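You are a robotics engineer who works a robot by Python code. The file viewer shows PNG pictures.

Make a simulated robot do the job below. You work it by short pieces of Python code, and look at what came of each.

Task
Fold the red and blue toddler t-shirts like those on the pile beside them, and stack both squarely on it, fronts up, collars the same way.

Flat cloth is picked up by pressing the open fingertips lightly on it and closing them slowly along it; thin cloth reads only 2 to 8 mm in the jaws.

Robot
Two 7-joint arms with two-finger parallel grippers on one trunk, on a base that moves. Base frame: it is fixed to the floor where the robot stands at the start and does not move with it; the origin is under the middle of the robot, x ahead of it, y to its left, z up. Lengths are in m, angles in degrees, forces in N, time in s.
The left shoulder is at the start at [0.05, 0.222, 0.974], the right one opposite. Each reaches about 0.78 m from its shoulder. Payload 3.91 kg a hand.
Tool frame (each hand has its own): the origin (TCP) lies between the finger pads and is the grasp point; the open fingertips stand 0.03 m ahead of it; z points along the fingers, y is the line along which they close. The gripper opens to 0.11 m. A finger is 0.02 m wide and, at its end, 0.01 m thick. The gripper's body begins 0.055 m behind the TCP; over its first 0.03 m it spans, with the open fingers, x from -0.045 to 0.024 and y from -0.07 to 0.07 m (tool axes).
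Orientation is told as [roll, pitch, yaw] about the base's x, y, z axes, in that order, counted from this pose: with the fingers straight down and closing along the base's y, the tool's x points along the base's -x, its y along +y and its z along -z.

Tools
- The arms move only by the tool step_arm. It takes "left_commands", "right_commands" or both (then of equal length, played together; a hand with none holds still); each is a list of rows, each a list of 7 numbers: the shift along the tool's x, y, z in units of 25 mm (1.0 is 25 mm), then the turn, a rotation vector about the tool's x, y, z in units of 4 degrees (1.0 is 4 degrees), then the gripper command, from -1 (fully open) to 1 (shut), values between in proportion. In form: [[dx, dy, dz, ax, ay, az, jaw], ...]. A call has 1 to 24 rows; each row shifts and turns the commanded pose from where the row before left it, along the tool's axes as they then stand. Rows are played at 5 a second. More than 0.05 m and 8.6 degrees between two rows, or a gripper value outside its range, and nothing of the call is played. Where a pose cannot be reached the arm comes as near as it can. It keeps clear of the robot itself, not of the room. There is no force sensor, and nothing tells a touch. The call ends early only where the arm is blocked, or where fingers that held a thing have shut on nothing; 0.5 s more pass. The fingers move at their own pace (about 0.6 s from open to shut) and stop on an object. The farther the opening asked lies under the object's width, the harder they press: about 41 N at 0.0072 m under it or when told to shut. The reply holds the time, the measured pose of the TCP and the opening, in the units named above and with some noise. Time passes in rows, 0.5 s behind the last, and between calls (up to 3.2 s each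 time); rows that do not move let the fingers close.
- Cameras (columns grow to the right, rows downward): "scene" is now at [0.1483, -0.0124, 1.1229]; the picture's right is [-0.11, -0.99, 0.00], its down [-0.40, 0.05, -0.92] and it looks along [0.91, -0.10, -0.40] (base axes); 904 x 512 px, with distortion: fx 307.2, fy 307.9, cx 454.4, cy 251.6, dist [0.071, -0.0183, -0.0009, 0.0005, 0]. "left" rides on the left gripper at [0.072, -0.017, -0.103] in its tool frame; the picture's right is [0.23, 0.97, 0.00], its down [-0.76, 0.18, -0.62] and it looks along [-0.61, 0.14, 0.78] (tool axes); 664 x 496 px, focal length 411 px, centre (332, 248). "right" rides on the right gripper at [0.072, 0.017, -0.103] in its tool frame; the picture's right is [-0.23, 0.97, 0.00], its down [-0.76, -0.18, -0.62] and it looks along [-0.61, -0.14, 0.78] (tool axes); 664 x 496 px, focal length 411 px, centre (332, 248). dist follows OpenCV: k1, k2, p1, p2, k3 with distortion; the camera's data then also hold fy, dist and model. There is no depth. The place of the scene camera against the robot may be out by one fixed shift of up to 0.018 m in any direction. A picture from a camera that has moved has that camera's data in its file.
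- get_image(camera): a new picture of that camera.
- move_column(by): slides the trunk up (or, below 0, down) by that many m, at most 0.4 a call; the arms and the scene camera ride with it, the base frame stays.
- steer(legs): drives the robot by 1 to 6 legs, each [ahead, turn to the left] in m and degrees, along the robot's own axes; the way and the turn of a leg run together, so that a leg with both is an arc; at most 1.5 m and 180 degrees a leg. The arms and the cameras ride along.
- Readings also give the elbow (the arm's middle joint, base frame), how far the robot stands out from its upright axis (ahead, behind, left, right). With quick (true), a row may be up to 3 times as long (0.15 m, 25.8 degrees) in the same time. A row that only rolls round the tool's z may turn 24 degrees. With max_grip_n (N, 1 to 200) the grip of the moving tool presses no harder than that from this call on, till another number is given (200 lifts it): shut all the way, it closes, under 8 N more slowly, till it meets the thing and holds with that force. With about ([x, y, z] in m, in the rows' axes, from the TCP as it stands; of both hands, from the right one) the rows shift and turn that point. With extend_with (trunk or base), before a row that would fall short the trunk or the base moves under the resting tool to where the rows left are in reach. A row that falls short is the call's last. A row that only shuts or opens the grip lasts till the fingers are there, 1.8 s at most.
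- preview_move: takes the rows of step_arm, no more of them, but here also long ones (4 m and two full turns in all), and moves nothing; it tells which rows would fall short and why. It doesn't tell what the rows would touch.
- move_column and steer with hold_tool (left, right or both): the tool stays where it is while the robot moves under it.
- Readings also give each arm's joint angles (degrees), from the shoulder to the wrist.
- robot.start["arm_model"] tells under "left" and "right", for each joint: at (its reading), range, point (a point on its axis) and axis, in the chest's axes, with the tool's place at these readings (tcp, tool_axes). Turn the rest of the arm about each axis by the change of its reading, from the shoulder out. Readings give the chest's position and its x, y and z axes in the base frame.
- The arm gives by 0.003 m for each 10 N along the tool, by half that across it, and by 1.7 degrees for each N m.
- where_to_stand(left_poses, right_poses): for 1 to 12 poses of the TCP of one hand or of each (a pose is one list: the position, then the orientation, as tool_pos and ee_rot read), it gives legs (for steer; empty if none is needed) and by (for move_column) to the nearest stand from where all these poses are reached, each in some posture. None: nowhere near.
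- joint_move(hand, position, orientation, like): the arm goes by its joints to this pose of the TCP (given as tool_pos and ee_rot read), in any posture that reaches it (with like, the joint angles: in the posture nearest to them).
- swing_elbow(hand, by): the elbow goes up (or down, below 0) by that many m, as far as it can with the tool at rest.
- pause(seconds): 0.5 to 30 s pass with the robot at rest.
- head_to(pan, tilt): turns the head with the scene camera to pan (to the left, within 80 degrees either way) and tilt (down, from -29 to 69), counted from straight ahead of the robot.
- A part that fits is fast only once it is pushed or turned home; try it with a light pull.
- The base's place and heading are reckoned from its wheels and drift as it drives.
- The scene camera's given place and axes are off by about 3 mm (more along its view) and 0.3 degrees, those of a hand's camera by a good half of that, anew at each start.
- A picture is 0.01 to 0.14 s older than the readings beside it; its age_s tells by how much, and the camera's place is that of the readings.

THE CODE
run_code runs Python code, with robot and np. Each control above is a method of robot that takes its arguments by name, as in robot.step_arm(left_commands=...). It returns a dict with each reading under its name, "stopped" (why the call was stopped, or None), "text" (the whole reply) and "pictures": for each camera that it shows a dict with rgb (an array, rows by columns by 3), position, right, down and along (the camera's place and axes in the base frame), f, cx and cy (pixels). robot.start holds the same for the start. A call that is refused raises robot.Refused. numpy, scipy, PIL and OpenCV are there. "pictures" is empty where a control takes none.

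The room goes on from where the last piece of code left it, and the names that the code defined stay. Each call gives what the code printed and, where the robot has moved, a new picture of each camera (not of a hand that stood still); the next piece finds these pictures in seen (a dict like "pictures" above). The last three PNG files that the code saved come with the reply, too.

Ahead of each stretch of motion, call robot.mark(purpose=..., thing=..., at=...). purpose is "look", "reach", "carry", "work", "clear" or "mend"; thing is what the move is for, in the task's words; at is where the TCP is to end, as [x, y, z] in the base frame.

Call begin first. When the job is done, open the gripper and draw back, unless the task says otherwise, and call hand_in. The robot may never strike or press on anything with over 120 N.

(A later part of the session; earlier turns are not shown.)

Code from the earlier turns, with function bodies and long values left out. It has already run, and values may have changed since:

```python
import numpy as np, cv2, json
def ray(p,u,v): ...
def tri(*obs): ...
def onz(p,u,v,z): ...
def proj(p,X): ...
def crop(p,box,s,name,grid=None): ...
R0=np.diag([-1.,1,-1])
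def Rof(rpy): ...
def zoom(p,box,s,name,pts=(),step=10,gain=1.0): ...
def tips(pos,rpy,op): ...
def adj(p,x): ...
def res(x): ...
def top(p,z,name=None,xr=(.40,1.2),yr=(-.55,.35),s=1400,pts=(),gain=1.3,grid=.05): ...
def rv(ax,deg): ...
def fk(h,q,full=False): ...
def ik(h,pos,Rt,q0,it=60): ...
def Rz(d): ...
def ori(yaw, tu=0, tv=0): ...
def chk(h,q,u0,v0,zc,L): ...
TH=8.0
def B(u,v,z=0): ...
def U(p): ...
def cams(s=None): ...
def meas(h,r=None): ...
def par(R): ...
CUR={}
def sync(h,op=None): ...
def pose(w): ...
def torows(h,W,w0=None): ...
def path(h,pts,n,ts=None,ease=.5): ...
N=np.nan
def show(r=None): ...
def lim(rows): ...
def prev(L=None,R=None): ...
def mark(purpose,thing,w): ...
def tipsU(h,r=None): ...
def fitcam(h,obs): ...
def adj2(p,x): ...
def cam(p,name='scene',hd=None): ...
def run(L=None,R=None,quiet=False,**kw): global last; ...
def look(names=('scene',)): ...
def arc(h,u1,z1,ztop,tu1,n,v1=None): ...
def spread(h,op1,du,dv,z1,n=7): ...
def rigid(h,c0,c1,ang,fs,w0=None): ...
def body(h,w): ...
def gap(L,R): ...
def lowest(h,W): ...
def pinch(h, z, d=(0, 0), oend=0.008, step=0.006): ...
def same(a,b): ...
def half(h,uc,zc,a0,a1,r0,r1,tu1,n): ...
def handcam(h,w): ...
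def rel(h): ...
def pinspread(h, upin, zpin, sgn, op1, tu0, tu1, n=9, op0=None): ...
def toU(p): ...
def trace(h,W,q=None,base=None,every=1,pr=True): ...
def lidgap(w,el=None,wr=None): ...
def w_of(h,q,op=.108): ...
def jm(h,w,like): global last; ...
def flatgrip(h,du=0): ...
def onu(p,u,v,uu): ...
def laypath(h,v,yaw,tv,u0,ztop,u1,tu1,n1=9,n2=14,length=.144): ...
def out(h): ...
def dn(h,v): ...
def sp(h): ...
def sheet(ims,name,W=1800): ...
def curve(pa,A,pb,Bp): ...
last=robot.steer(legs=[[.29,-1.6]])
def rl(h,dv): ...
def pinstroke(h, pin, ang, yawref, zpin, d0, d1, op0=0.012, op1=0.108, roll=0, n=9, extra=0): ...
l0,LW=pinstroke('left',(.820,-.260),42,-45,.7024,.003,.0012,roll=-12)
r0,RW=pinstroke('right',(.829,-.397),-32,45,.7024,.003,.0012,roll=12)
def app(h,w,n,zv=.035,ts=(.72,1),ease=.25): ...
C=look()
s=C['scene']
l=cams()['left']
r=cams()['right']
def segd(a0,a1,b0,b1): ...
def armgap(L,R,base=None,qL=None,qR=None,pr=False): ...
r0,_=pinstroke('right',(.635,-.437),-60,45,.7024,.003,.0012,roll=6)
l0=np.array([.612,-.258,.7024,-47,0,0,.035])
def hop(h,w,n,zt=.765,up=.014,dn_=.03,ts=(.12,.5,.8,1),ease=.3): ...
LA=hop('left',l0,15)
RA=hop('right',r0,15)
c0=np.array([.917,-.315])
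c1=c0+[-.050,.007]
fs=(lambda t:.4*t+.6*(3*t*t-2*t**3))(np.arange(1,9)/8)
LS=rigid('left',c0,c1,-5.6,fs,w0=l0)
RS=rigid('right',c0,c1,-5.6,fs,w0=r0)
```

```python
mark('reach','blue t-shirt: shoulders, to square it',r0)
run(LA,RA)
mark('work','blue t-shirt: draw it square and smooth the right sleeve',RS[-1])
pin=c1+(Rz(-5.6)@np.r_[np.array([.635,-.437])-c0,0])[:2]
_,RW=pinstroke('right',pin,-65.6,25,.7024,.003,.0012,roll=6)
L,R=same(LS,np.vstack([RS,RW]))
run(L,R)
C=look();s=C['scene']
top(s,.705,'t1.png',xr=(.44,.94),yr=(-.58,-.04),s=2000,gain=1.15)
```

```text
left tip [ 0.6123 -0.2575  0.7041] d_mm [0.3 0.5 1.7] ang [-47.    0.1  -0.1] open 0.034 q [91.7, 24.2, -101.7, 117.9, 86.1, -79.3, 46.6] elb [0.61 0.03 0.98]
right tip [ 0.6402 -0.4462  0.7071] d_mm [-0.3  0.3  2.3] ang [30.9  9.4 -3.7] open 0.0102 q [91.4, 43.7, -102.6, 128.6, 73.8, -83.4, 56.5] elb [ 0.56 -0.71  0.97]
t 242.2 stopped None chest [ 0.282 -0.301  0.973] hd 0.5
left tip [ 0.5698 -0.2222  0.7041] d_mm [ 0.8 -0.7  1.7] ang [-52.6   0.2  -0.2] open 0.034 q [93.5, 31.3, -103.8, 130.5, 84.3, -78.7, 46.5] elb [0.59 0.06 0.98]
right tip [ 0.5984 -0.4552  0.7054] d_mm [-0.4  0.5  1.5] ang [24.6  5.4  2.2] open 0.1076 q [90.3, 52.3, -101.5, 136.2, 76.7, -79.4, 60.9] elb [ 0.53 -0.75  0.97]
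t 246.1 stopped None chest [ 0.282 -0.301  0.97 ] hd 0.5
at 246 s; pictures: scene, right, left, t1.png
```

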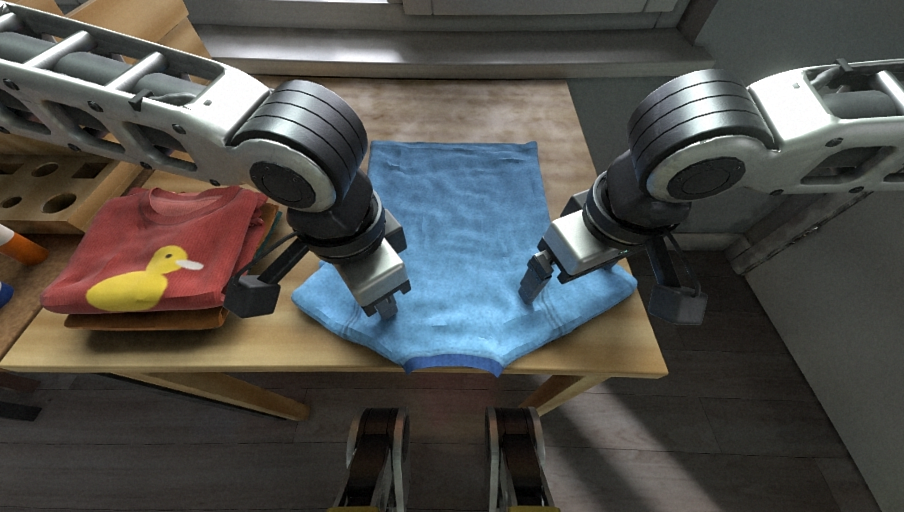

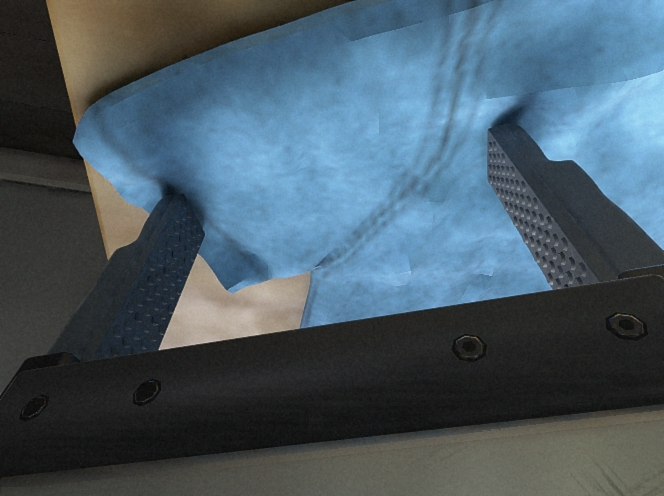

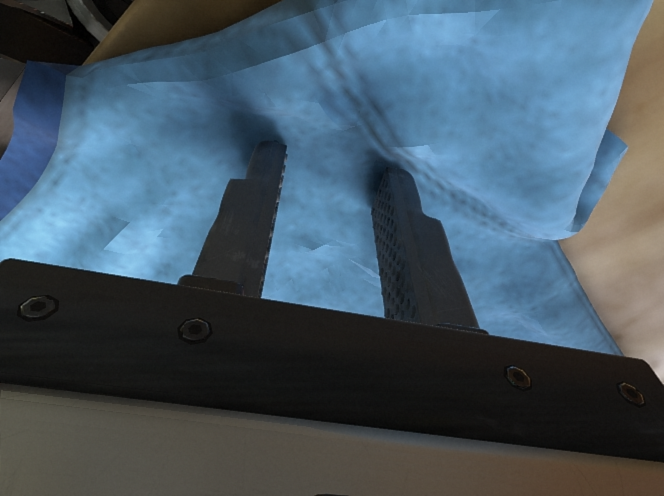

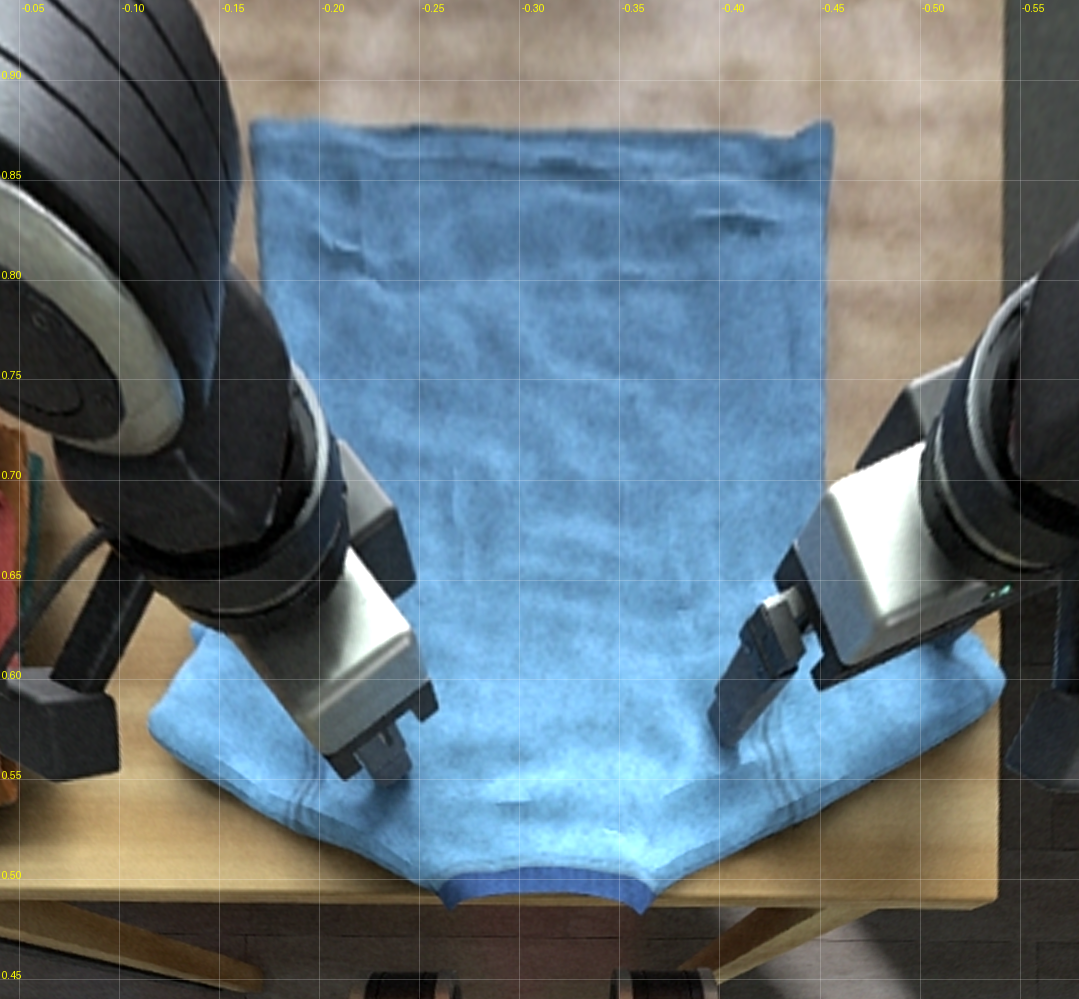

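```python
show()
C=look(('scene','left','right'));s,l,r=C['scene'],C['left'],C['right']
zoom(s,(280,230,420,380),6,'z1.png',step=10,gain=1.1)
zoom(l,(440,0,664,360),3,'z2.png',step=20,gain=1.2)
zoom(s,(355,128,555,200),8,'z3.png',step=10,gain=1.3)
print('right sleeve',[onz(r,*p,.706) for p in[(73,142),(90,105),(230,292),(313,270),(300,328)]])
print('left side',[onz(l,*p,.704) for p in[(556,241),(590,300),(625,355)]])
```

```text
left tip [ 0.5698 -0.2222  0.7041] d_mm [ 0.8 -0.7  1.7] ang [-52.6   0.2  -0.2] open 0.034 q [93.5, 31.3, -103.8, 130.5, 84.3, -78.7, 46.5] elb [0.59 0.06 0.98]
right tip [ 0.5984 -0.4552  0.7054] d_mm [-0.4  0.5  1.5] ang [24.6  5.4  2.2] open 0.1076 q [90.3, 52.3, -101.5, 136.2, 76.7, -79.4, 60.9] elb [ 0.53 -0.75  0.97]
t 246.1 stopped None chest [ 0.282 -0.301  0.97 ] hd 0.5
right sleeve [array([ 0.5952, -0.5405,  0.706 ]), array([ 0.5811, -0.5328,  0.706 ]), array([ 0.6619, -0.489 ,  0.706 ]), array([ 0.6408, -0.4547,  0.706 ]), array([ 0.6841, -0.4538,  0.706 ])]
left side [array([ 0.6481, -0.1707,  0.704 ]), array([ 0.6911, -0.1715,  0.704 ]), array([ 0.7435, -0.1712,  0.704 ])]
at 246 s; pictures: z1.png, z2.png, z3.png
```

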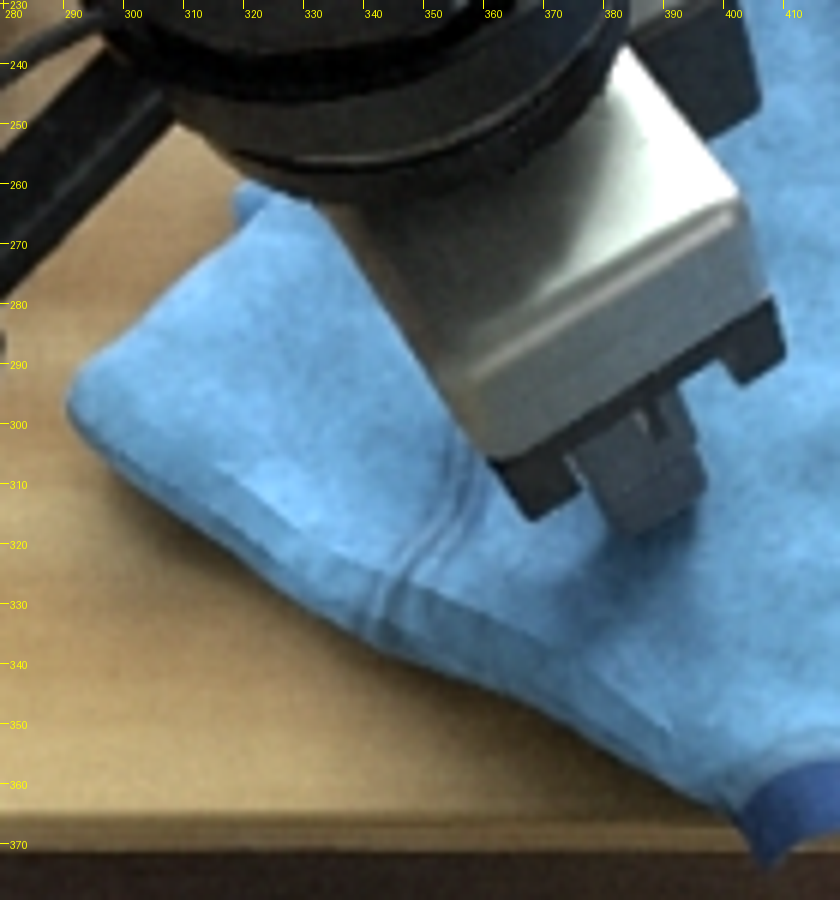

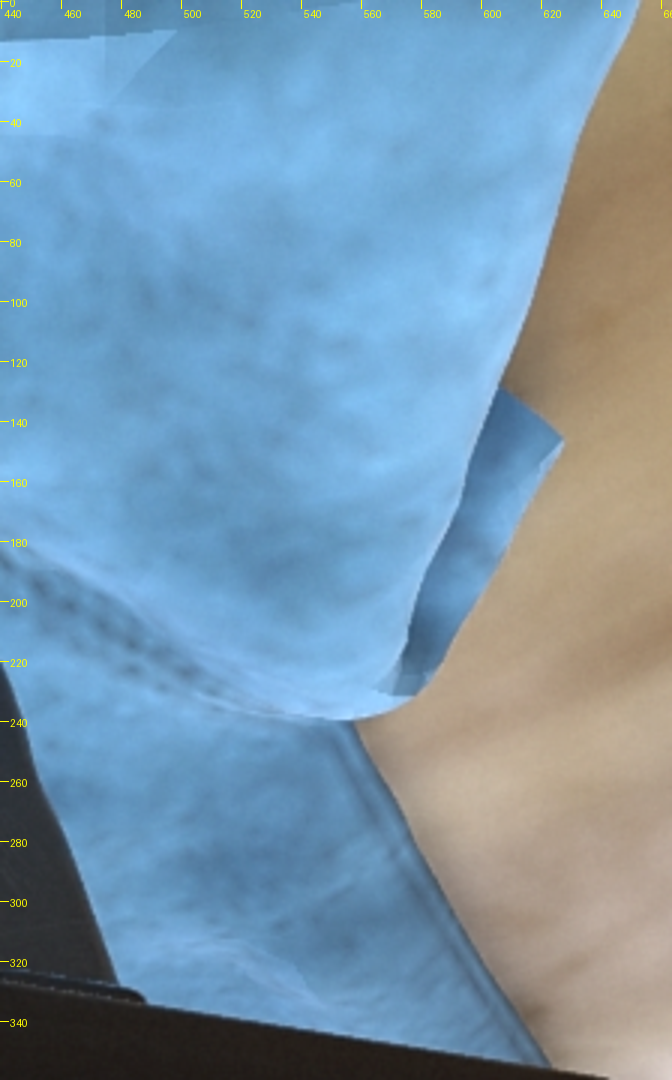

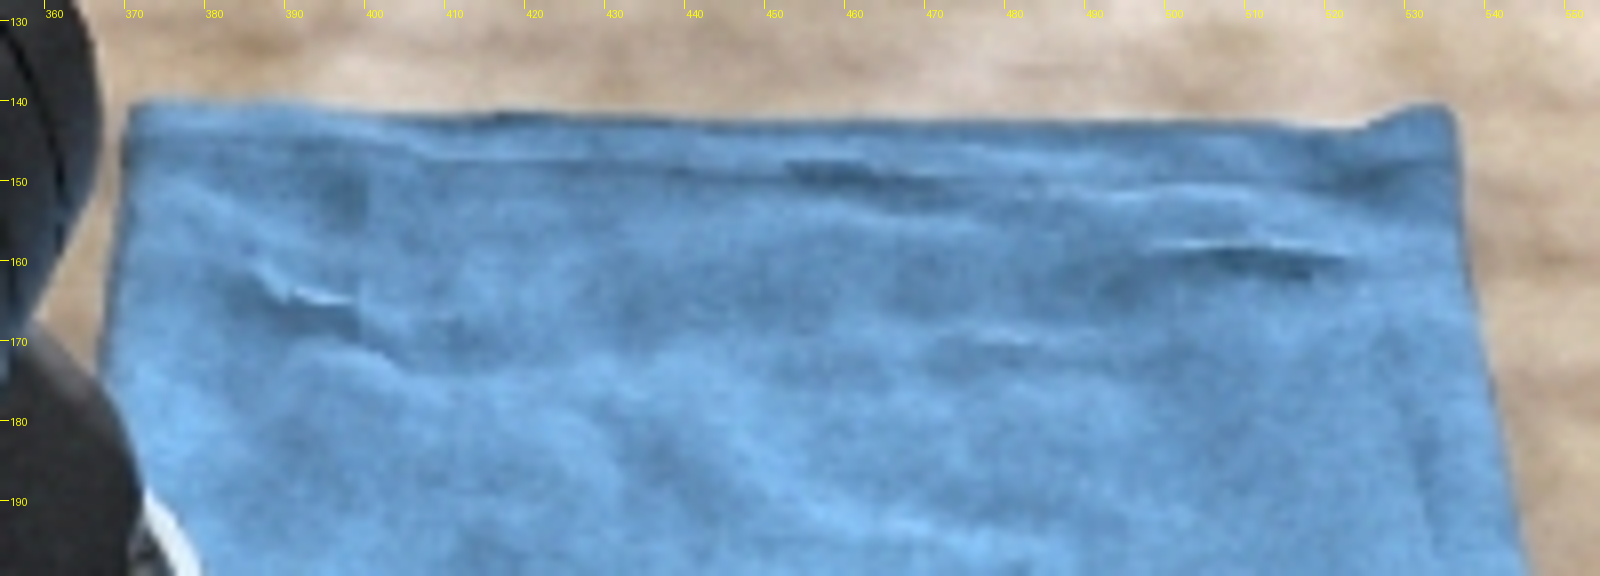

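```python
print('peek',tri((s,319,260),(l,627,146)))
curve(s,[(292,294),(300,285),(310,275),(320,267)],l,[(672,-30),(652,0),(632,45),(618,95),(605,130),(592,165),(577,205)])
print('tip',onz(s,291,297,.715),onz(s,340,336,.708),'hem',onz(s,370.5,141,.705),onz(s,536,142,.705),onz(s,450,142.5,.705))
def W_(*a):return np.array(a,float)
def lin(a,b,n=5):return np.array([a+(b-a)*f for f in np.linspace(0,1,n)])
print('A  left fold: left sleeve, right hem')
a,b=armgap(lin(W_(.582,-.15,.704,-20,0,0,.04),W_(.585,-.30,.72,-5,0,20,0)),lin(W_(.858,-.187,.704,0,17,0,.03),W_(.858,-.252,.716,0,10,30,0)))
for x in a+b:print(x[0].round(0),x[3].round(2),x[4].round(2))
print('B  left fold: right sleeve, left hem')
a,b=armgap(lin(W_(.858,-.187,.704,0,6,0,.03),W_(.858,-.252,.716,0,12,25,0)),lin(W_(.582,-.15,.704,-20,0,0,.04),W_(.585,-.30,.72,-5,0,35,0)))
for x in a+b:print(x[0].round(0),x[3].round(2),x[4].round(2))
print("A' right fold: right sleeve, left hem")
a,b=armgap(lin(W_(.858,-.437,.704,0,20,0,.03),W_(.858,-.373,.716,0,10,-30,0)),lin(W_(.60,-.51,.704,25,0,0,.04),W_(.60,-.295,.72,5,0,-20,0)))
for x in a+b:print(x[0].round(0),x[3].round(2),x[4].round(2))
print("B' right fold: left sleeve, right hem")
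a,b=armgap(lin(W_(.60,-.51,.704,25,0,0,.04),W_(.60,-.295,.72,5,0,-35,0)),lin(W_(.858,-.437,.704,0,6,0,.03),W_(.858,-.373,.716,0,12,-25,0)))
for x in a+b:print(x[0].round(0),x[3].round(2),x[4].round(2))
```

```text
peek (array([ 0.6293, -0.1343,  0.6999]), [0.0023, 0.0023])
(292, 294) [668. -25.] (array([ 0.5779, -0.1161,  0.707 ]), [0.0, 0.0])
(300, 285) [625.  70.] (array([ 0.5674, -0.1465,  0.7503]), [0.0, 0.0])
(310, 275) [595. 157.] (array([ 0.5743, -0.1591,  0.7601]), [0.0, 0.0])
(320, 267) [578. 203.] (array([ 0.5872, -0.1647,  0.7554]), [0.0, 0.0])
tip [ 0.5701 -0.1208  0.715 ] [ 0.5252 -0.1857  0.708 ] hem [ 0.8775 -0.1643  0.705 ] [ 0.8752 -0.4564  0.705 ] [ 0.875 -0.305  0.705]
A  left fold: left sleeve, right hem
armgap [0.069 0.07  0.073 0.071 0.057]
ik err 0.0 0.0 min elbow 104 34
[  92.   48. -103.  134.   83.  -81.   66.] [0.54 0.13 0.97] [ 0.58 -0.15  0.92]
[  93.   35. -103.  129.   86.  -85.   78.] [0.58 0.08 0.98] [ 0.58 -0.21  0.93]
[  97.   22. -105.  123.   90.  -86.   87.] [0.61 0.02 1.  ] [ 0.58 -0.26  0.93]
[ 100.    9. -107.  114.   96.  -87.   93.] [ 0.62 -0.05  1.02] [ 0.58 -0.32  0.93]
[ 102.   -2. -108.  104.  102.  -89.   96.] [ 0.62 -0.11  1.02] [ 0.58 -0.38  0.93]
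[ 84. -19. -93.  34.  74. -75.  56.] [ 0.61 -0.4   0.94] [ 0.79 -0.19  0.91]
[ 83.  -8. -88.  47.  75. -72.  56.] [ 0.62 -0.46  0.93] [ 0.8  -0.23  0.92]
[ 81.   0. -84.  55.  77. -69.  54.] [ 0.63 -0.5   0.92] [ 0.81 -0.28  0.92]
[ 78.   7. -80.  60.  81. -66.  49.] [ 0.63 -0.54  0.91] [ 0.82 -0.32  0.91]
[ 75.  12. -75.  63.  86. -64.  43.] [ 0.62 -0.56  0.9 ] [ 0.82 -0.36  0.9 ]
B  left fold: right sleeve, left hem
armgap [0.025 0.064 0.08  0.082 0.081]
ik err 0.0 0.0 min elbow 44 88
[ 89.  18. -97.  64.  88. -78.  45.] [ 0.62 -0.    0.96] [ 0.84 -0.19  0.92]
[ 89.  13. -98.  62.  83. -82.  50.] [ 0.62 -0.03  0.96] [ 0.83 -0.23  0.92]
[  89.    7. -100.   58.   80.  -86.   53.] [ 0.63 -0.06  0.96] [ 0.82 -0.27  0.92]
[  89.   -0. -101.   52.   77.  -89.   55.] [ 0.63 -0.1   0.96] [ 0.82 -0.31  0.92]
[  88.   -8. -103.   44.   74.  -93.   55.] [ 0.62 -0.14  0.96] [ 0.82 -0.34  0.91]
[ 86. -13. -95.  88.  86. -85. 121.] [ 0.62 -0.44  0.95] [ 0.58 -0.15  0.92]
[ 86.   1. -95. 104.  83. -78. 120.] [ 0.63 -0.51  0.95] [ 0.58 -0.22  0.93]
[ 83.  15. -93. 116.  78. -72. 115.] [ 0.62 -0.58  0.93] [ 0.58 -0.29  0.92]
[ 78.  29. -90. 125.  74. -65. 106.] [ 0.6  -0.65  0.91] [ 0.58 -0.36  0.91]
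[ 72.  44. -87. 131.  76. -56.  92.] [ 0.55 -0.71  0.9 ] [ 0.59 -0.43  0.9 ]
A' right fold: right sleeve, left hem
armgap [0.058 0.053 0.052 0.047 0.025]
ik err 0.007 0.0 min elbow 35 100
[ 82. -21. -90.  35.  67. -74.  59.] [ 0.6  -0.2   0.93] [ 0.78 -0.43  0.91]
[ 82. -14. -86.  42.  70. -72.  56.] [ 0.61 -0.17  0.93] [ 0.79 -0.39  0.92]
[ 80.  -6. -83.  50.  74. -69.  53.] [ 0.62 -0.12  0.92] [ 0.8  -0.35  0.92]
[ 78.   1. -79.  55.  79. -66.  49.] [ 0.62 -0.09  0.91] [ 0.81 -0.3   0.91]
[ 75.   6. -74.  58.  84. -65.  42.] [ 0.62 -0.06  0.9 ] [ 0.82 -0.26  0.9 ]
[  89.   62. -100.  133.   82.  -83.   47.] [ 0.49 -0.78  0.96] [ 0.6  -0.51  0.92]
[  91.   45. -101.  130.   84.  -87.   66.] [ 0.56 -0.72  0.97] [ 0.6  -0.44  0.93]
[  96.   29. -104.  123.   89.  -88.   80.] [ 0.6  -0.65  0.99] [ 0.6  -0.36  0.93]
[  99.   13. -107.  113.   95.  -88.   89.] [ 0.63 -0.57  1.01] [ 0.6  -0.29  0.93]
[ 101.   -2. -108.  100.  101.  -90.   94.] [ 0.63 -0.49  1.02] [ 0.6  -0.22  0.93]
B' right fold: left sleeve, right hem
armgap [-0.009  0.037  0.069  0.064  0.065]
ik err 0.0238 0.0 min elbow 71 52
[ 87. -21. -97.  71.  90. -83. 121.] [ 0.6  -0.2   0.95] [ 0.61 -0.49  0.92]
[ 86.  -8. -95.  91.  85. -77. 119.] [ 0.62 -0.14  0.95] [ 0.6  -0.42  0.93]
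[ 83.   9. -93. 108.  80. -71. 114.] [ 0.62 -0.05  0.93] [ 0.6  -0.34  0.92]
[ 79.  26. -91. 120.  77. -64. 104.] [0.6  0.04 0.92] [ 0.6  -0.25  0.91]
[ 73.  44. -87. 128.  79. -56.  87.] [0.55 0.12 0.9 ] [ 0.6  -0.17  0.9 ]
[ 88.  24. -95.  67.  86. -79.  45.] [ 0.62 -0.62  0.96] [ 0.84 -0.44  0.92]
[ 89.  18. -97.  66.  82. -82.  50.] [ 0.62 -0.6   0.96] [ 0.83 -0.4   0.92]
[ 89.  13. -99.  63.  79. -86.  53.] [ 0.63 -0.57  0.96] [ 0.82 -0.36  0.92]
[  90.    6. -102.   59.   77.  -89.   56.] [ 0.63 -0.53  0.97] [ 0.82 -0.32  0.92]
[  90.   -1. -104.   52.   75.  -93.   58.] [ 0.63 -0.49  0.96] [ 0.82 -0.28  0.91]
at 246 s; pictures: none, as the robot has not moved
```

```python
print([onz(l,*p,.713) for p in[(652,0),(618,95),(592,165),(560,238)]])
l0=W_(.850,-.432,.7024+.008*np.sin(np.radians(23)),0,23,0,.034)
r0=W_(.597,-.513,.7024,6,0,0,.036)
LA=hop('left',l0,17,zt=.775);RA=hop('right',r0,17,zt=.74,up=.02,dn_=.022,ts=(.15,.45,.75,1))
armgap(LA,RA);prev(LA,RA)
print(lowest('left',LA).min(),lowest('right',RA).min())
```

```text
[array([ 0.5779, -0.1234,  0.713 ]), array([ 0.5973, -0.1372,  0.713 ]), array([ 0.6154, -0.1504,  0.713 ]), array([ 0.6383, -0.1694,  0.713 ])]
armgap [0.092 0.09  0.085 0.073 0.058 0.044 0.041 0.041 0.041 0.037 0.016 0.018
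 0.029 0.035 0.04  0.043 0.044]
ik err 0.0 0.0 min elbow 41 134
{'left_commands': (np.float64(0.043), np.float64(8.2)), 'right_commands': (np.float64(0.008), np.float64(2.8))}
every row is in reach
0.776 0.785
at 246 s; pictures: scene
```

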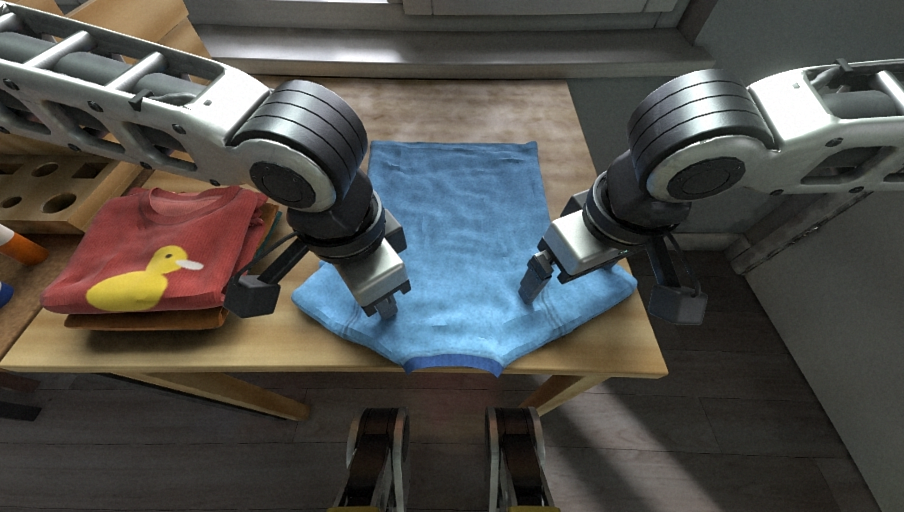

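```python
a=CUR['left'].copy();a[2]+=.014;a[0]+=.005
LA=path('left',[a,[.72,-.265,.772,-28,8,0,.034],[.838,-.405,.738,-4,21,0,.034],l0],18,ts=[.11,.45,.78,1],ease=.3)
RA=hop('right',r0,18,zt=.74,up=.02,dn_=.022,ts=(.15,.45,.75,1))
armgap(LA,RA);print(lim(torows('left',LA)))
mark('reach','blue t-shirt: right sleeve and right hem corner',r0)
run(LA,RA)
```

```text
armgap [0.093 0.092 0.09  0.083 0.077 0.078 0.089 0.098 0.097 0.094 0.066 0.047
 0.04  0.04  0.04  0.042 0.043 0.044]
ik err 0.0 0.0 min elbow 41 134
(np.float64(0.043), np.float64(6.2))
left tip [ 0.8506 -0.4318  0.7074] d_mm [0.6 0.2 1.9] ang [-0.3 23.3  0.1] open 0.034 q [87.5, -19.7, -102.5, 41.1, 75.9, -69.9, 65.3] elb [ 0.6  -0.2   0.95]
right tip [ 0.5979 -0.5134  0.7046] d_mm [ 0.9 -0.4  2.2] ang [5.9 0.3 0.1] open 0.0352 q [89.7, 62.9, -100.5, 133.6, 82.3, -82.2, 65.7] elb [ 0.49 -0.78  0.96]
t 250.4 stopped None chest [ 0.282 -0.301  0.97 ] hd 0.5
at 250 s; pictures: scene, right, left
```

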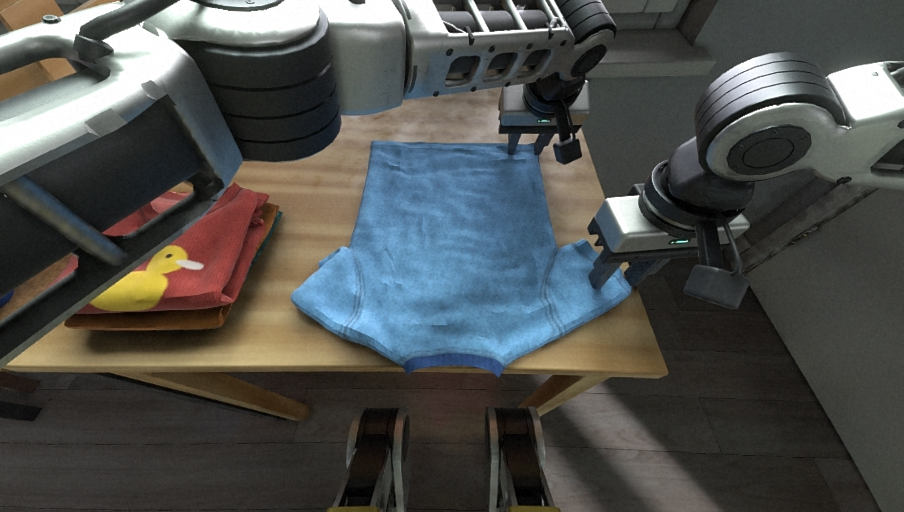

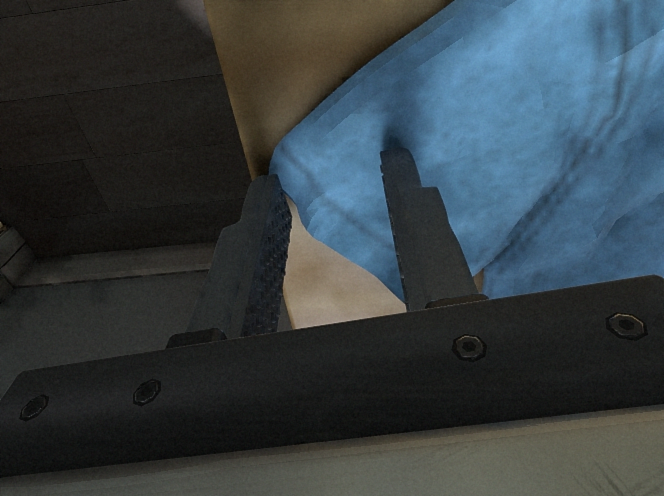

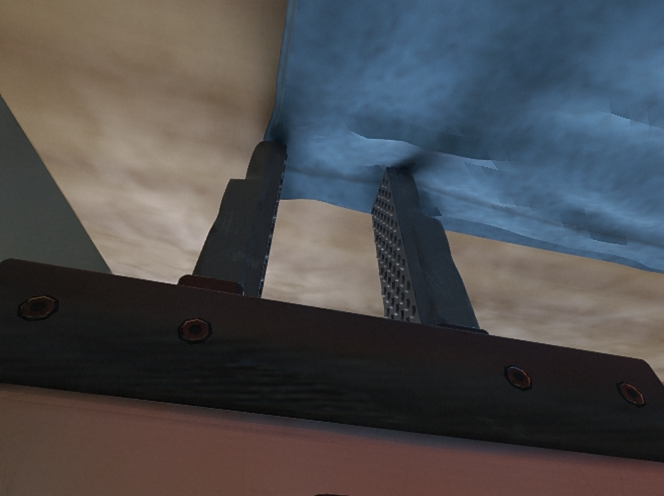

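```python
L,R=same(pinch('left',CUR['left'][2],d=(0,1)),pinch('right',CUR['right'][2],d=(-.1,.995)))
mark('work','blue t-shirt: pinch right sleeve and hem corner',R[-1])
run(L,R)
```

```text
left tip [ 0.85   -0.4197  0.7074] d_mm [ 0.  -0.7  1.9] ang [ 0.1 23.3 -0.4] open 0.0034 q [88.1, -15.8, -102.4, 46.9, 75.2, -69.8, 67.7] elb [ 0.61 -0.18  0.96]
right tip [ 0.5964 -0.5     0.7046] d_mm [ 0.8 -0.9  2.2] ang [ 6.   0.1 -0.1] open 0.0036 q [89.4, 59.8, -100.0, 133.6, 82.3, -82.6, 68.6] elb [ 0.5  -0.77  0.96]
t 257.1 stopped None chest [ 0.282 -0.301  0.97 ] hd 0.5
at 257 s; pictures: scene, right, left
```

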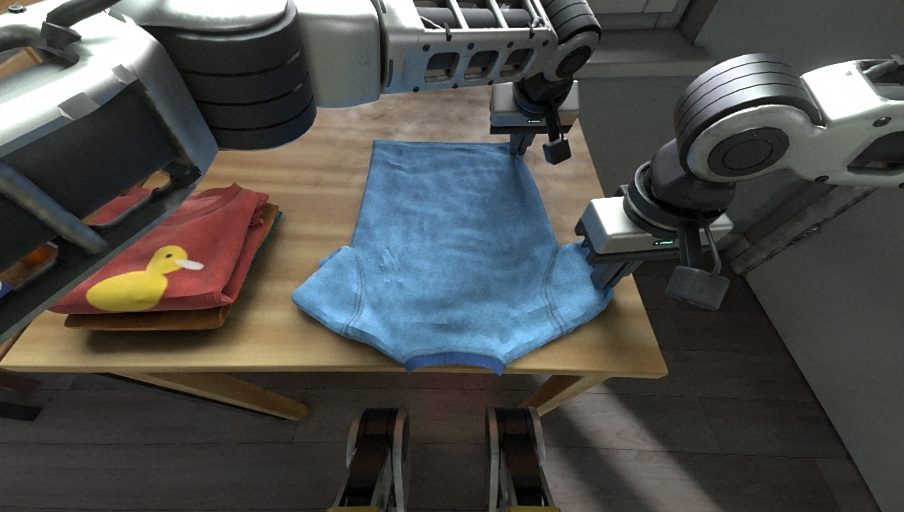

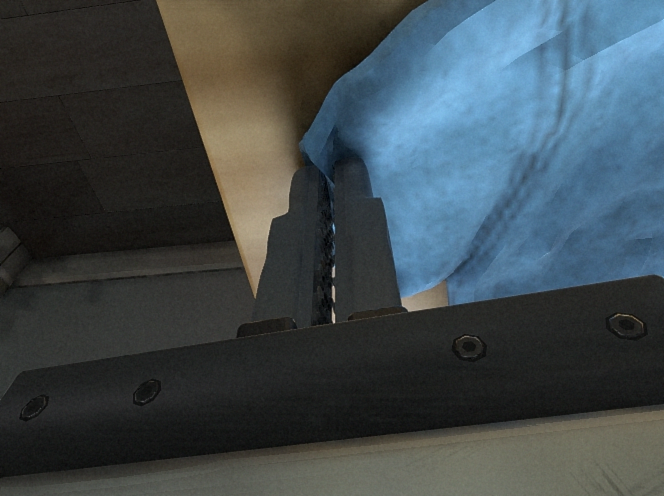

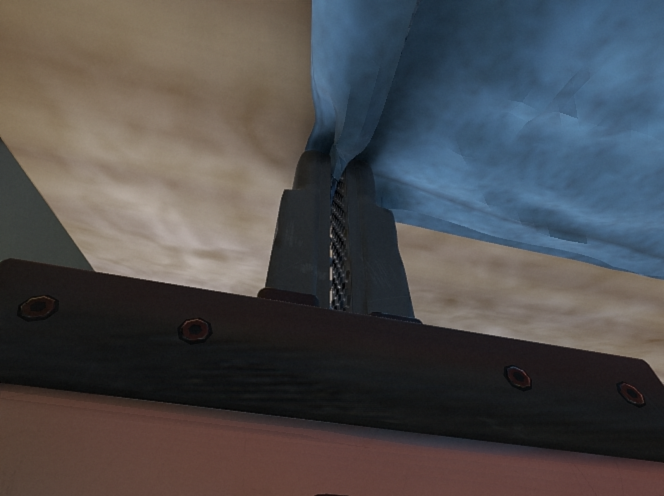

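```python
def arcv(h,w1,hz,n):
    w=CUR[h].copy();w1=np.array(w1,float);m=np.isnan(w1);w1[m]=w[m];W=[];t=np.arange(1,n+1)/n;t=.5*t+.5*(3*t*t-2*t**3)
    for s in t:
        a=np.pi*s;f=.35*s+.65*(1-np.cos(a))/2;x=w+(w1-w)*s
        x[:3]=w[:3]+(w1[:3]-w[:3])*f;x[2]+=hz*np.sin(a);W.append(x)
    return np.array(W)
L=arcv('left',[.851,-.376,.717,0,13,-28,0],.018,16);R=arcv('right',[.596,-.299,.718,-6,0,-13,0],.078,16)
armgap(L,R);prev(L,R)
mark('work','blue t-shirt: fold the right side onto the back',R[-1])
run(L,R)
C=look(('scene','left','right'));s,l,r=C['scene'],C['left'],C['right']
top(s,.707,'t1.png',xr=(.44,.94),yr=(-.58,-.04),s=2000,gain=1.15)
```

```text
armgap [0.045 0.045 0.045 0.046 0.048 0.051 0.053 0.056 0.053 0.049 0.046 0.044
 0.044 0.047 0.045 0.043]
ik err 0.0 0.0 min elbow 47 107
{'left_commands': (np.float64(0.006), np.float64(2.3)), 'right_commands': (np.float64(0.022), np.float64(1.4))}
every row is in reach
left tip [ 0.8516 -0.3753  0.717 ] d_mm [ 0.6  0.7 -0. ] ang [  0.   13.2 -27.8] open 0.0034 q [81.6, 9.1, -88.5, 63.9, 89.7, -56.7, 48.9] elb [ 0.63 -0.05  0.93]
right tip [ 0.5972 -0.2996  0.718 ] d_mm [ 1.2 -0.6 -0. ] ang [ -5.9   0.3 -12.9] open 0.0024 q [94.5, 5.7, -101.0, 107.0, 93.4, -91.3, 106.9] elb [ 0.63 -0.53  0.99]
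t 261.4 stopped None chest [ 0.282 -0.301  0.97 ] hd 0.5
at 261 s; pictures: scene, right, left, t1.png
```

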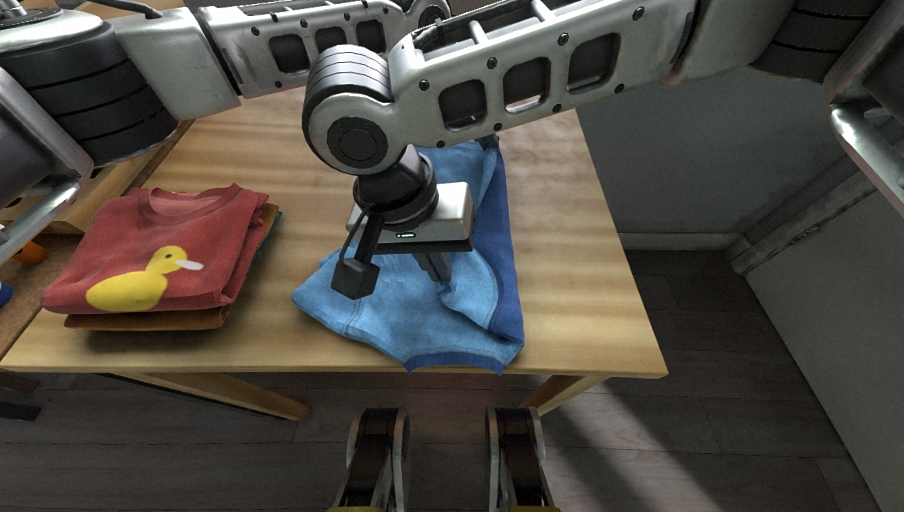

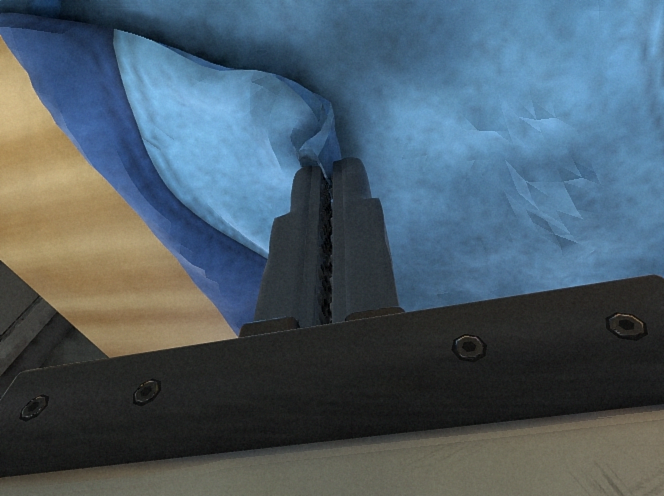

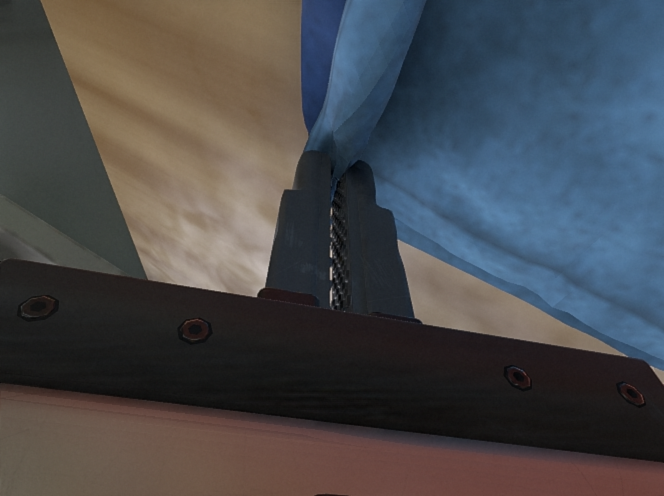

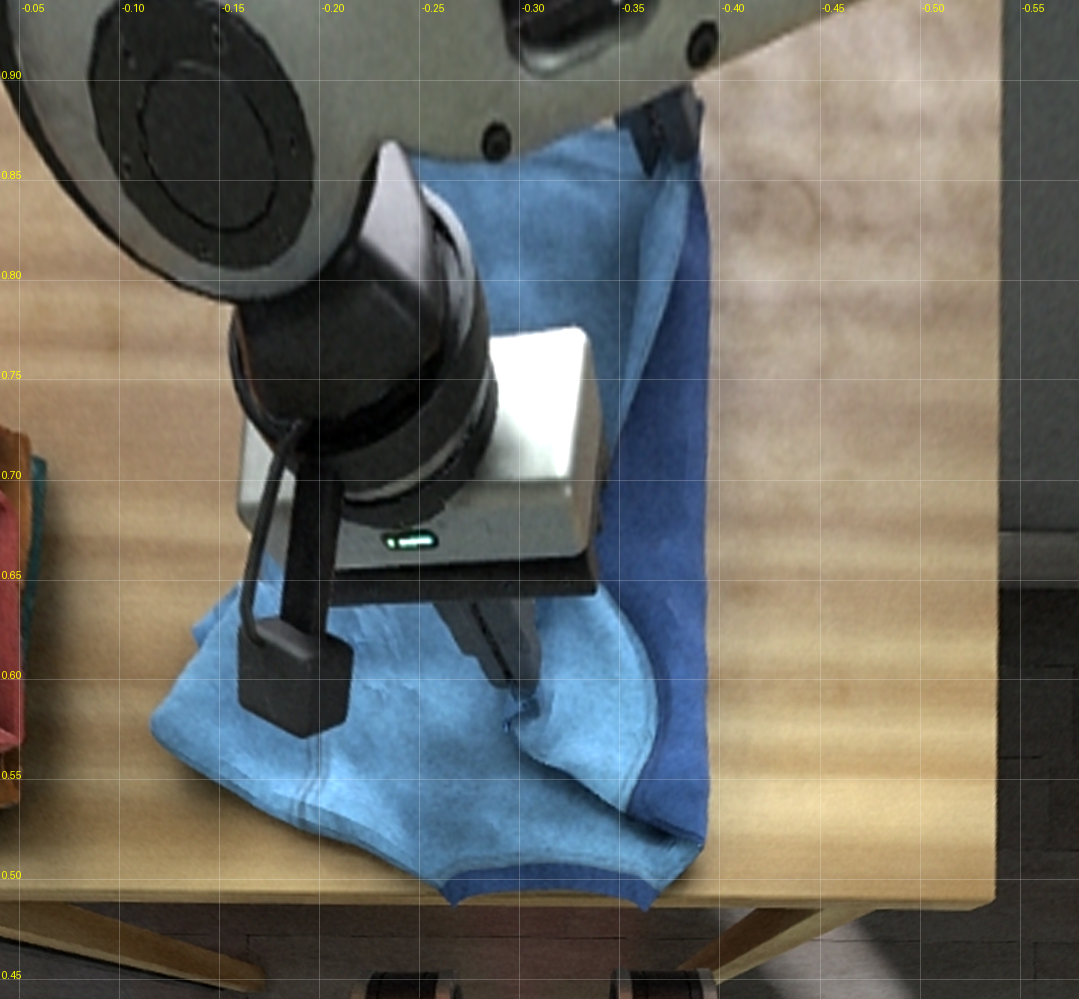

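```python
def pst(h,pin,ang,yawref,zpin,ph0,d1,op0,op1,roll=0,n=8,dm=.003):
    # like pinstroke, but may start with shut fingers: pitch limited to ph0
    d=np.array([np.cos(np.radians(ang)),np.sin(np.radians(ang)),0]);perp=np.cross(d,[0,0,1])
    y=ang-90;y+=180*round((yawref-y)/180)
    def at(f):
        op=op0+(op1-op0)*f;dz=dm+(d1-dm)*f**2;ph=min(ph0,np.degrees(np.arcsin(dz/(op+.01))))
        Rp=rv(perp,ph);R=Rp@rv(d,roll)@Rz(y)@R0;yy,tu,tv=par(R);yy+=360*round((y-yy)/360)
        p=np.r_[pin,zpin+.008*abs(np.sin(np.radians(roll)))]+(Rp@d)*(op/2+.005)
        return np.r_[p,yy,tu,tv,op]
    W=[]
    for k in range(1,n+3):
        x=at(min(1,k/n));o=at(np.clip((k-1.5)/n,0,1))[6];x[6]=o if (o>=.012 or o==op0) else (op0 if o<.006 else .012);W.append(x)
    return at(0),np.array(W)
l0,LW=pst('left',(.836,-.392),66,0,.7048,8,.0012,0,.075,roll=-18)
r0,RW=pst('right',(.584,-.348),80,0,.7048,8,.0012,.012,.10,roll=0)
LA=path('left',[[.851,-.374,.718,N,N,N,.014],[.851,-.368,.722,-2,N,-26,.026],[.848,-.366,.750,-8,15,-16,.026],[.834,-.398,.748,-20,19,-3,0],[*(l0[:2]+[-.004,-.010]),.722,*l0[3:6],0],l0],18,ts=[.1,.2,.42,.66,.86,1],ease=.1)
RA=path('right',[[.596,-.298,.719,N,N,N,.014],[.596,-.294,.723,N,N,N,.028],[.594,-.294,.752,N,N,-8,.028],[.587,-.335,.750,-9,1,4,.012],[*(r0[:2]+[0,-.004]),.722,*r0[3:6],.012],r0],18,ts=[.1,.2,.42,.66,.86,1],ease=.1)
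LA[:,6]=np.where(LA[:,6]<.006,0,np.maximum(LA[:,6],.012));RA[:,6]=np.maximum(RA[:,6],.012)
print(l0.round(3),r0.round(3));armgap(np.vstack([LA,LW]),np.vstack([RA,RW]));prev(LA,RA)
```

```text
[  0.838  -0.387   0.708 -25.222  19.642  -0.273   0.   ] [  0.586  -0.337   0.706 -10.092   1.369   7.718   0.012]
armgap [0.044 0.045 0.044 0.041 0.04  0.039 0.037 0.035 0.034 0.035 0.035 0.036
 0.038 0.039 0.04  0.04  0.042 0.044 0.038 0.04  0.041 0.042 0.041 0.04
 0.04  0.039 0.039 0.039]
ik err 0.0 0.0 min elbow 56 106
{'left_commands': (np.float64(0.014), np.float64(5.3)), 'right_commands': (np.float64(0.016), np.float64(3.6))}
every row is in reach
at 261 s; pictures: scene
```

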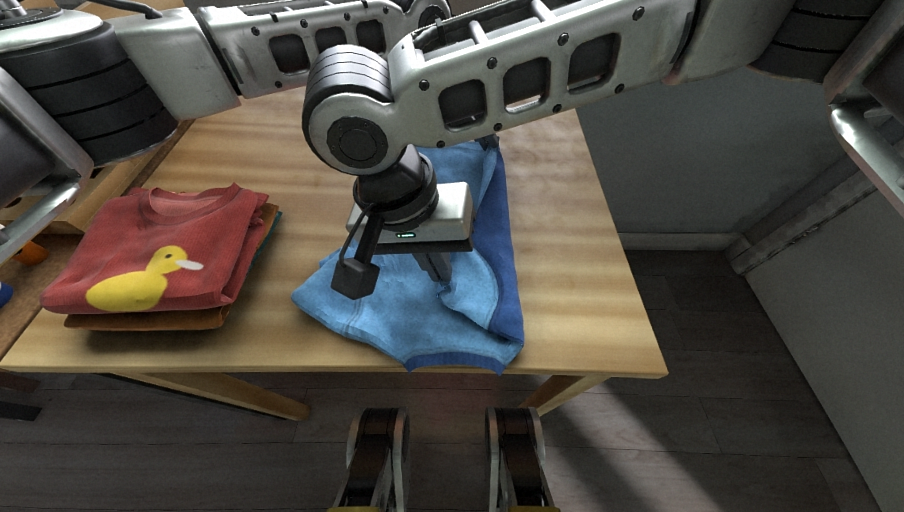

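```python
mark('clear','blue t-shirt: let go of the right fold',RA[8])
run(LA[:9],RA[:9])
C=look(('scene','left','right'));s,l,r=C['scene'],C['left'],C['right']
sheet([top(l,.71,None,xr=(.74,.92),yr=(-.44,-.28),s=4500,gain=1.5,grid=.02),top(r,.71,None,xr=(.50,.68),yr=(-.42,-.24),s=4500,gain=1.3,grid=.02)],'t1.png')
```

```text
left tip [ 0.8449 -0.3733  0.7499] d_mm [1.3 1.  0.1] ang [-11.7  16.4 -11.2] open 0.0194 q [91.9, 1.8, -95.3, 63.7, 84.7, -68.5, 50.1] elb [ 0.63 -0.09  0.98]
right tip [ 0.5933 -0.3047  0.7517] d_mm [ 1.5 -1.  -0.1] ang [-6.6  0.3 -4.4] open 0.0234 q [97.6, 13.7, -96.0, 114.7, 95.5, -87.6, 107.2] elb [ 0.63 -0.57  1.  ]
t 268.8 stopped None chest [ 0.282 -0.301  0.967] hd 0.5
at 269 s; pictures: scene, right, left, t1.png
```

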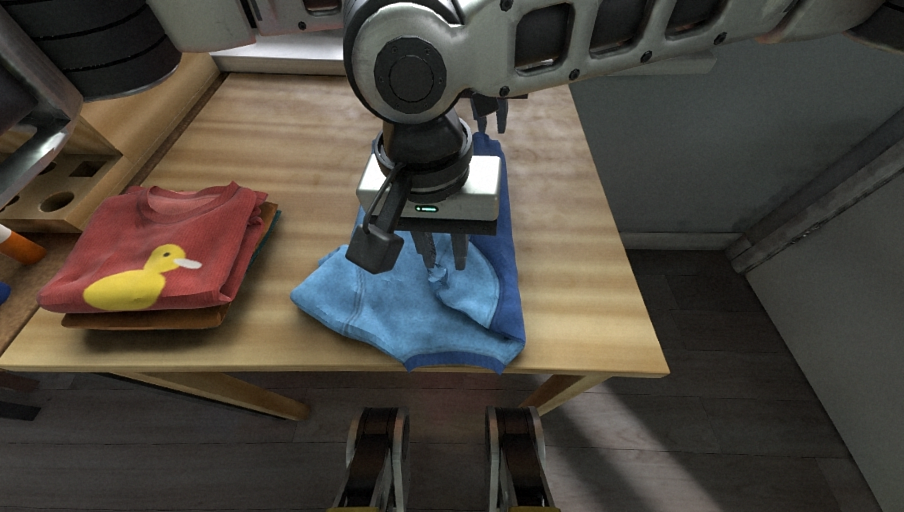

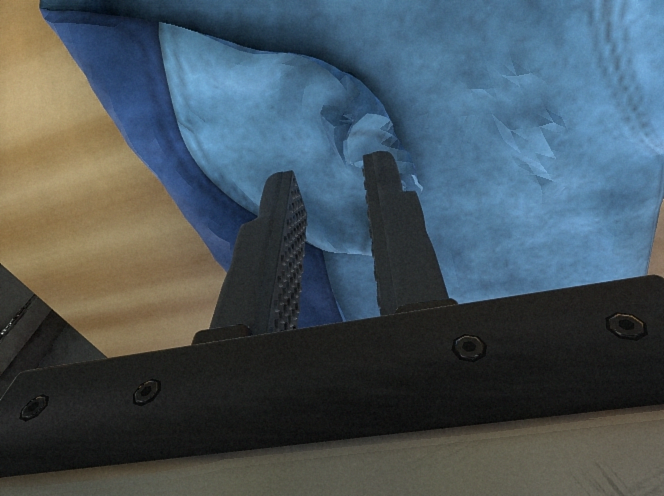

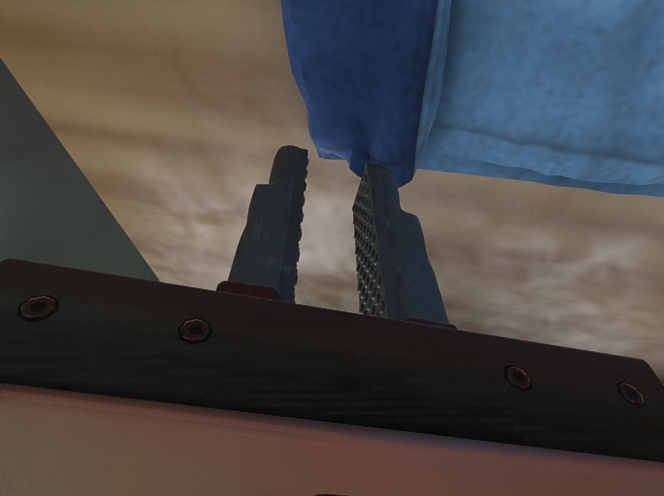

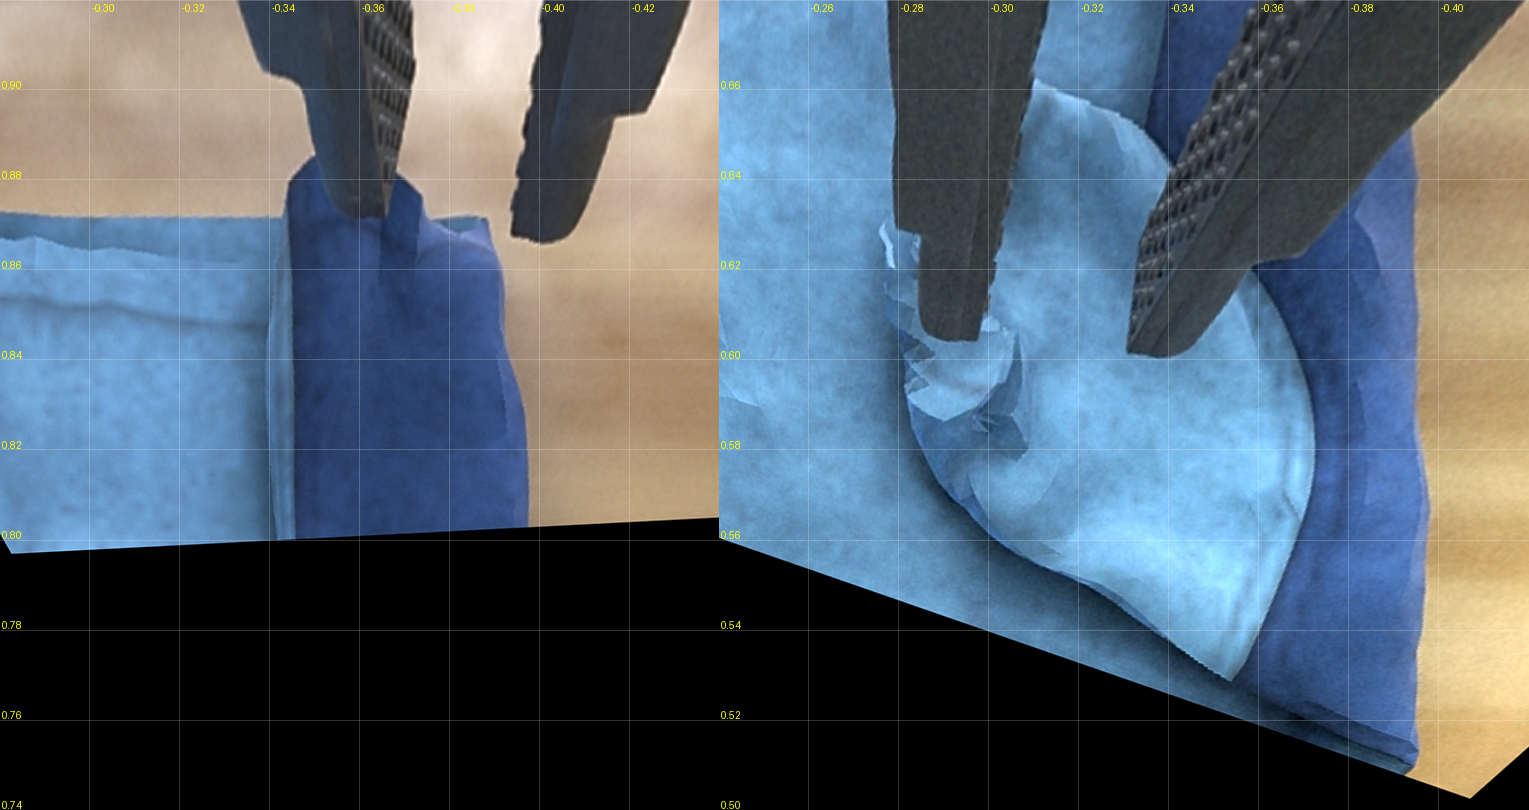

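```python
l0,LW=pst('left',(.848,-.384),72,0,.7048,8,.0012,.012,.07,roll=-18,n=7)
r0,RW=pst('right',(.580,-.346),78,0,.7048,8,.0012,.012,.10,roll=0,n=7)
LA=path('left',[[*(l0[:2]+[-.002,-.005]),.732,*l0[3:6],.012],l0],8,ts=[.55,1],ease=.3)
RA=path('right',[[*(r0[:2]+[0,-.002]),.732,*r0[3:6],.012],r0],8,ts=[.55,1],ease=.3)
L=np.vstack([LA,LW]);R=np.vstack([RA,RW]);armgap(L,R);prev(L,R)
mark('work','blue t-shirt: smooth the right fold flat',R[-1])
run(L,R)
C=look(('scene','left','right'));s,l,r=C['scene'],C['left'],C['right']
sheet([top(l,.707,None,xr=(.74,.92),yr=(-.44,-.28),s=4500,gain=1.5,grid=.02),top(r,.707,None,xr=(.50,.68),yr=(-.40,-.22),s=4500,gain=1.3,grid=.02)],'t1.png')
```

```text
armgap [0.04  0.047 0.052 0.053 0.054 0.055 0.056 0.057 0.053 0.05  0.048 0.046
 0.044 0.043 0.041 0.041 0.041]
ik err 0.0 0.0 min elbow 53 116
{'left_commands': (np.float64(0.007), np.float64(4.7)), 'right_commands': (np.float64(0.013), np.float64(4.0))}
every row is in reach
left tip [ 0.8614 -0.3451  0.7089] d_mm [1.  0.8 1. ] ang [-17.6  17.5  -4.9] open 0.0694 q [88.5, 0.1, -100.5, 58.6, 81.2, -67.2, 43.4] elb [ 0.63 -0.1   0.96]
right tip [ 0.592  -0.2932  0.7065] d_mm [ 0.6 -1.   1.1] ang [-11.8   0.1   0.1] open 0.1002 q [90.5, 14.3, -100.4, 114.8, 85.9, -80.5, 113.0] elb [ 0.63 -0.58  0.98]
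t 272.4 stopped None chest [ 0.282 -0.301  0.976] hd 0.5
at 272 s; pictures: scene, right, left, t1.png
```

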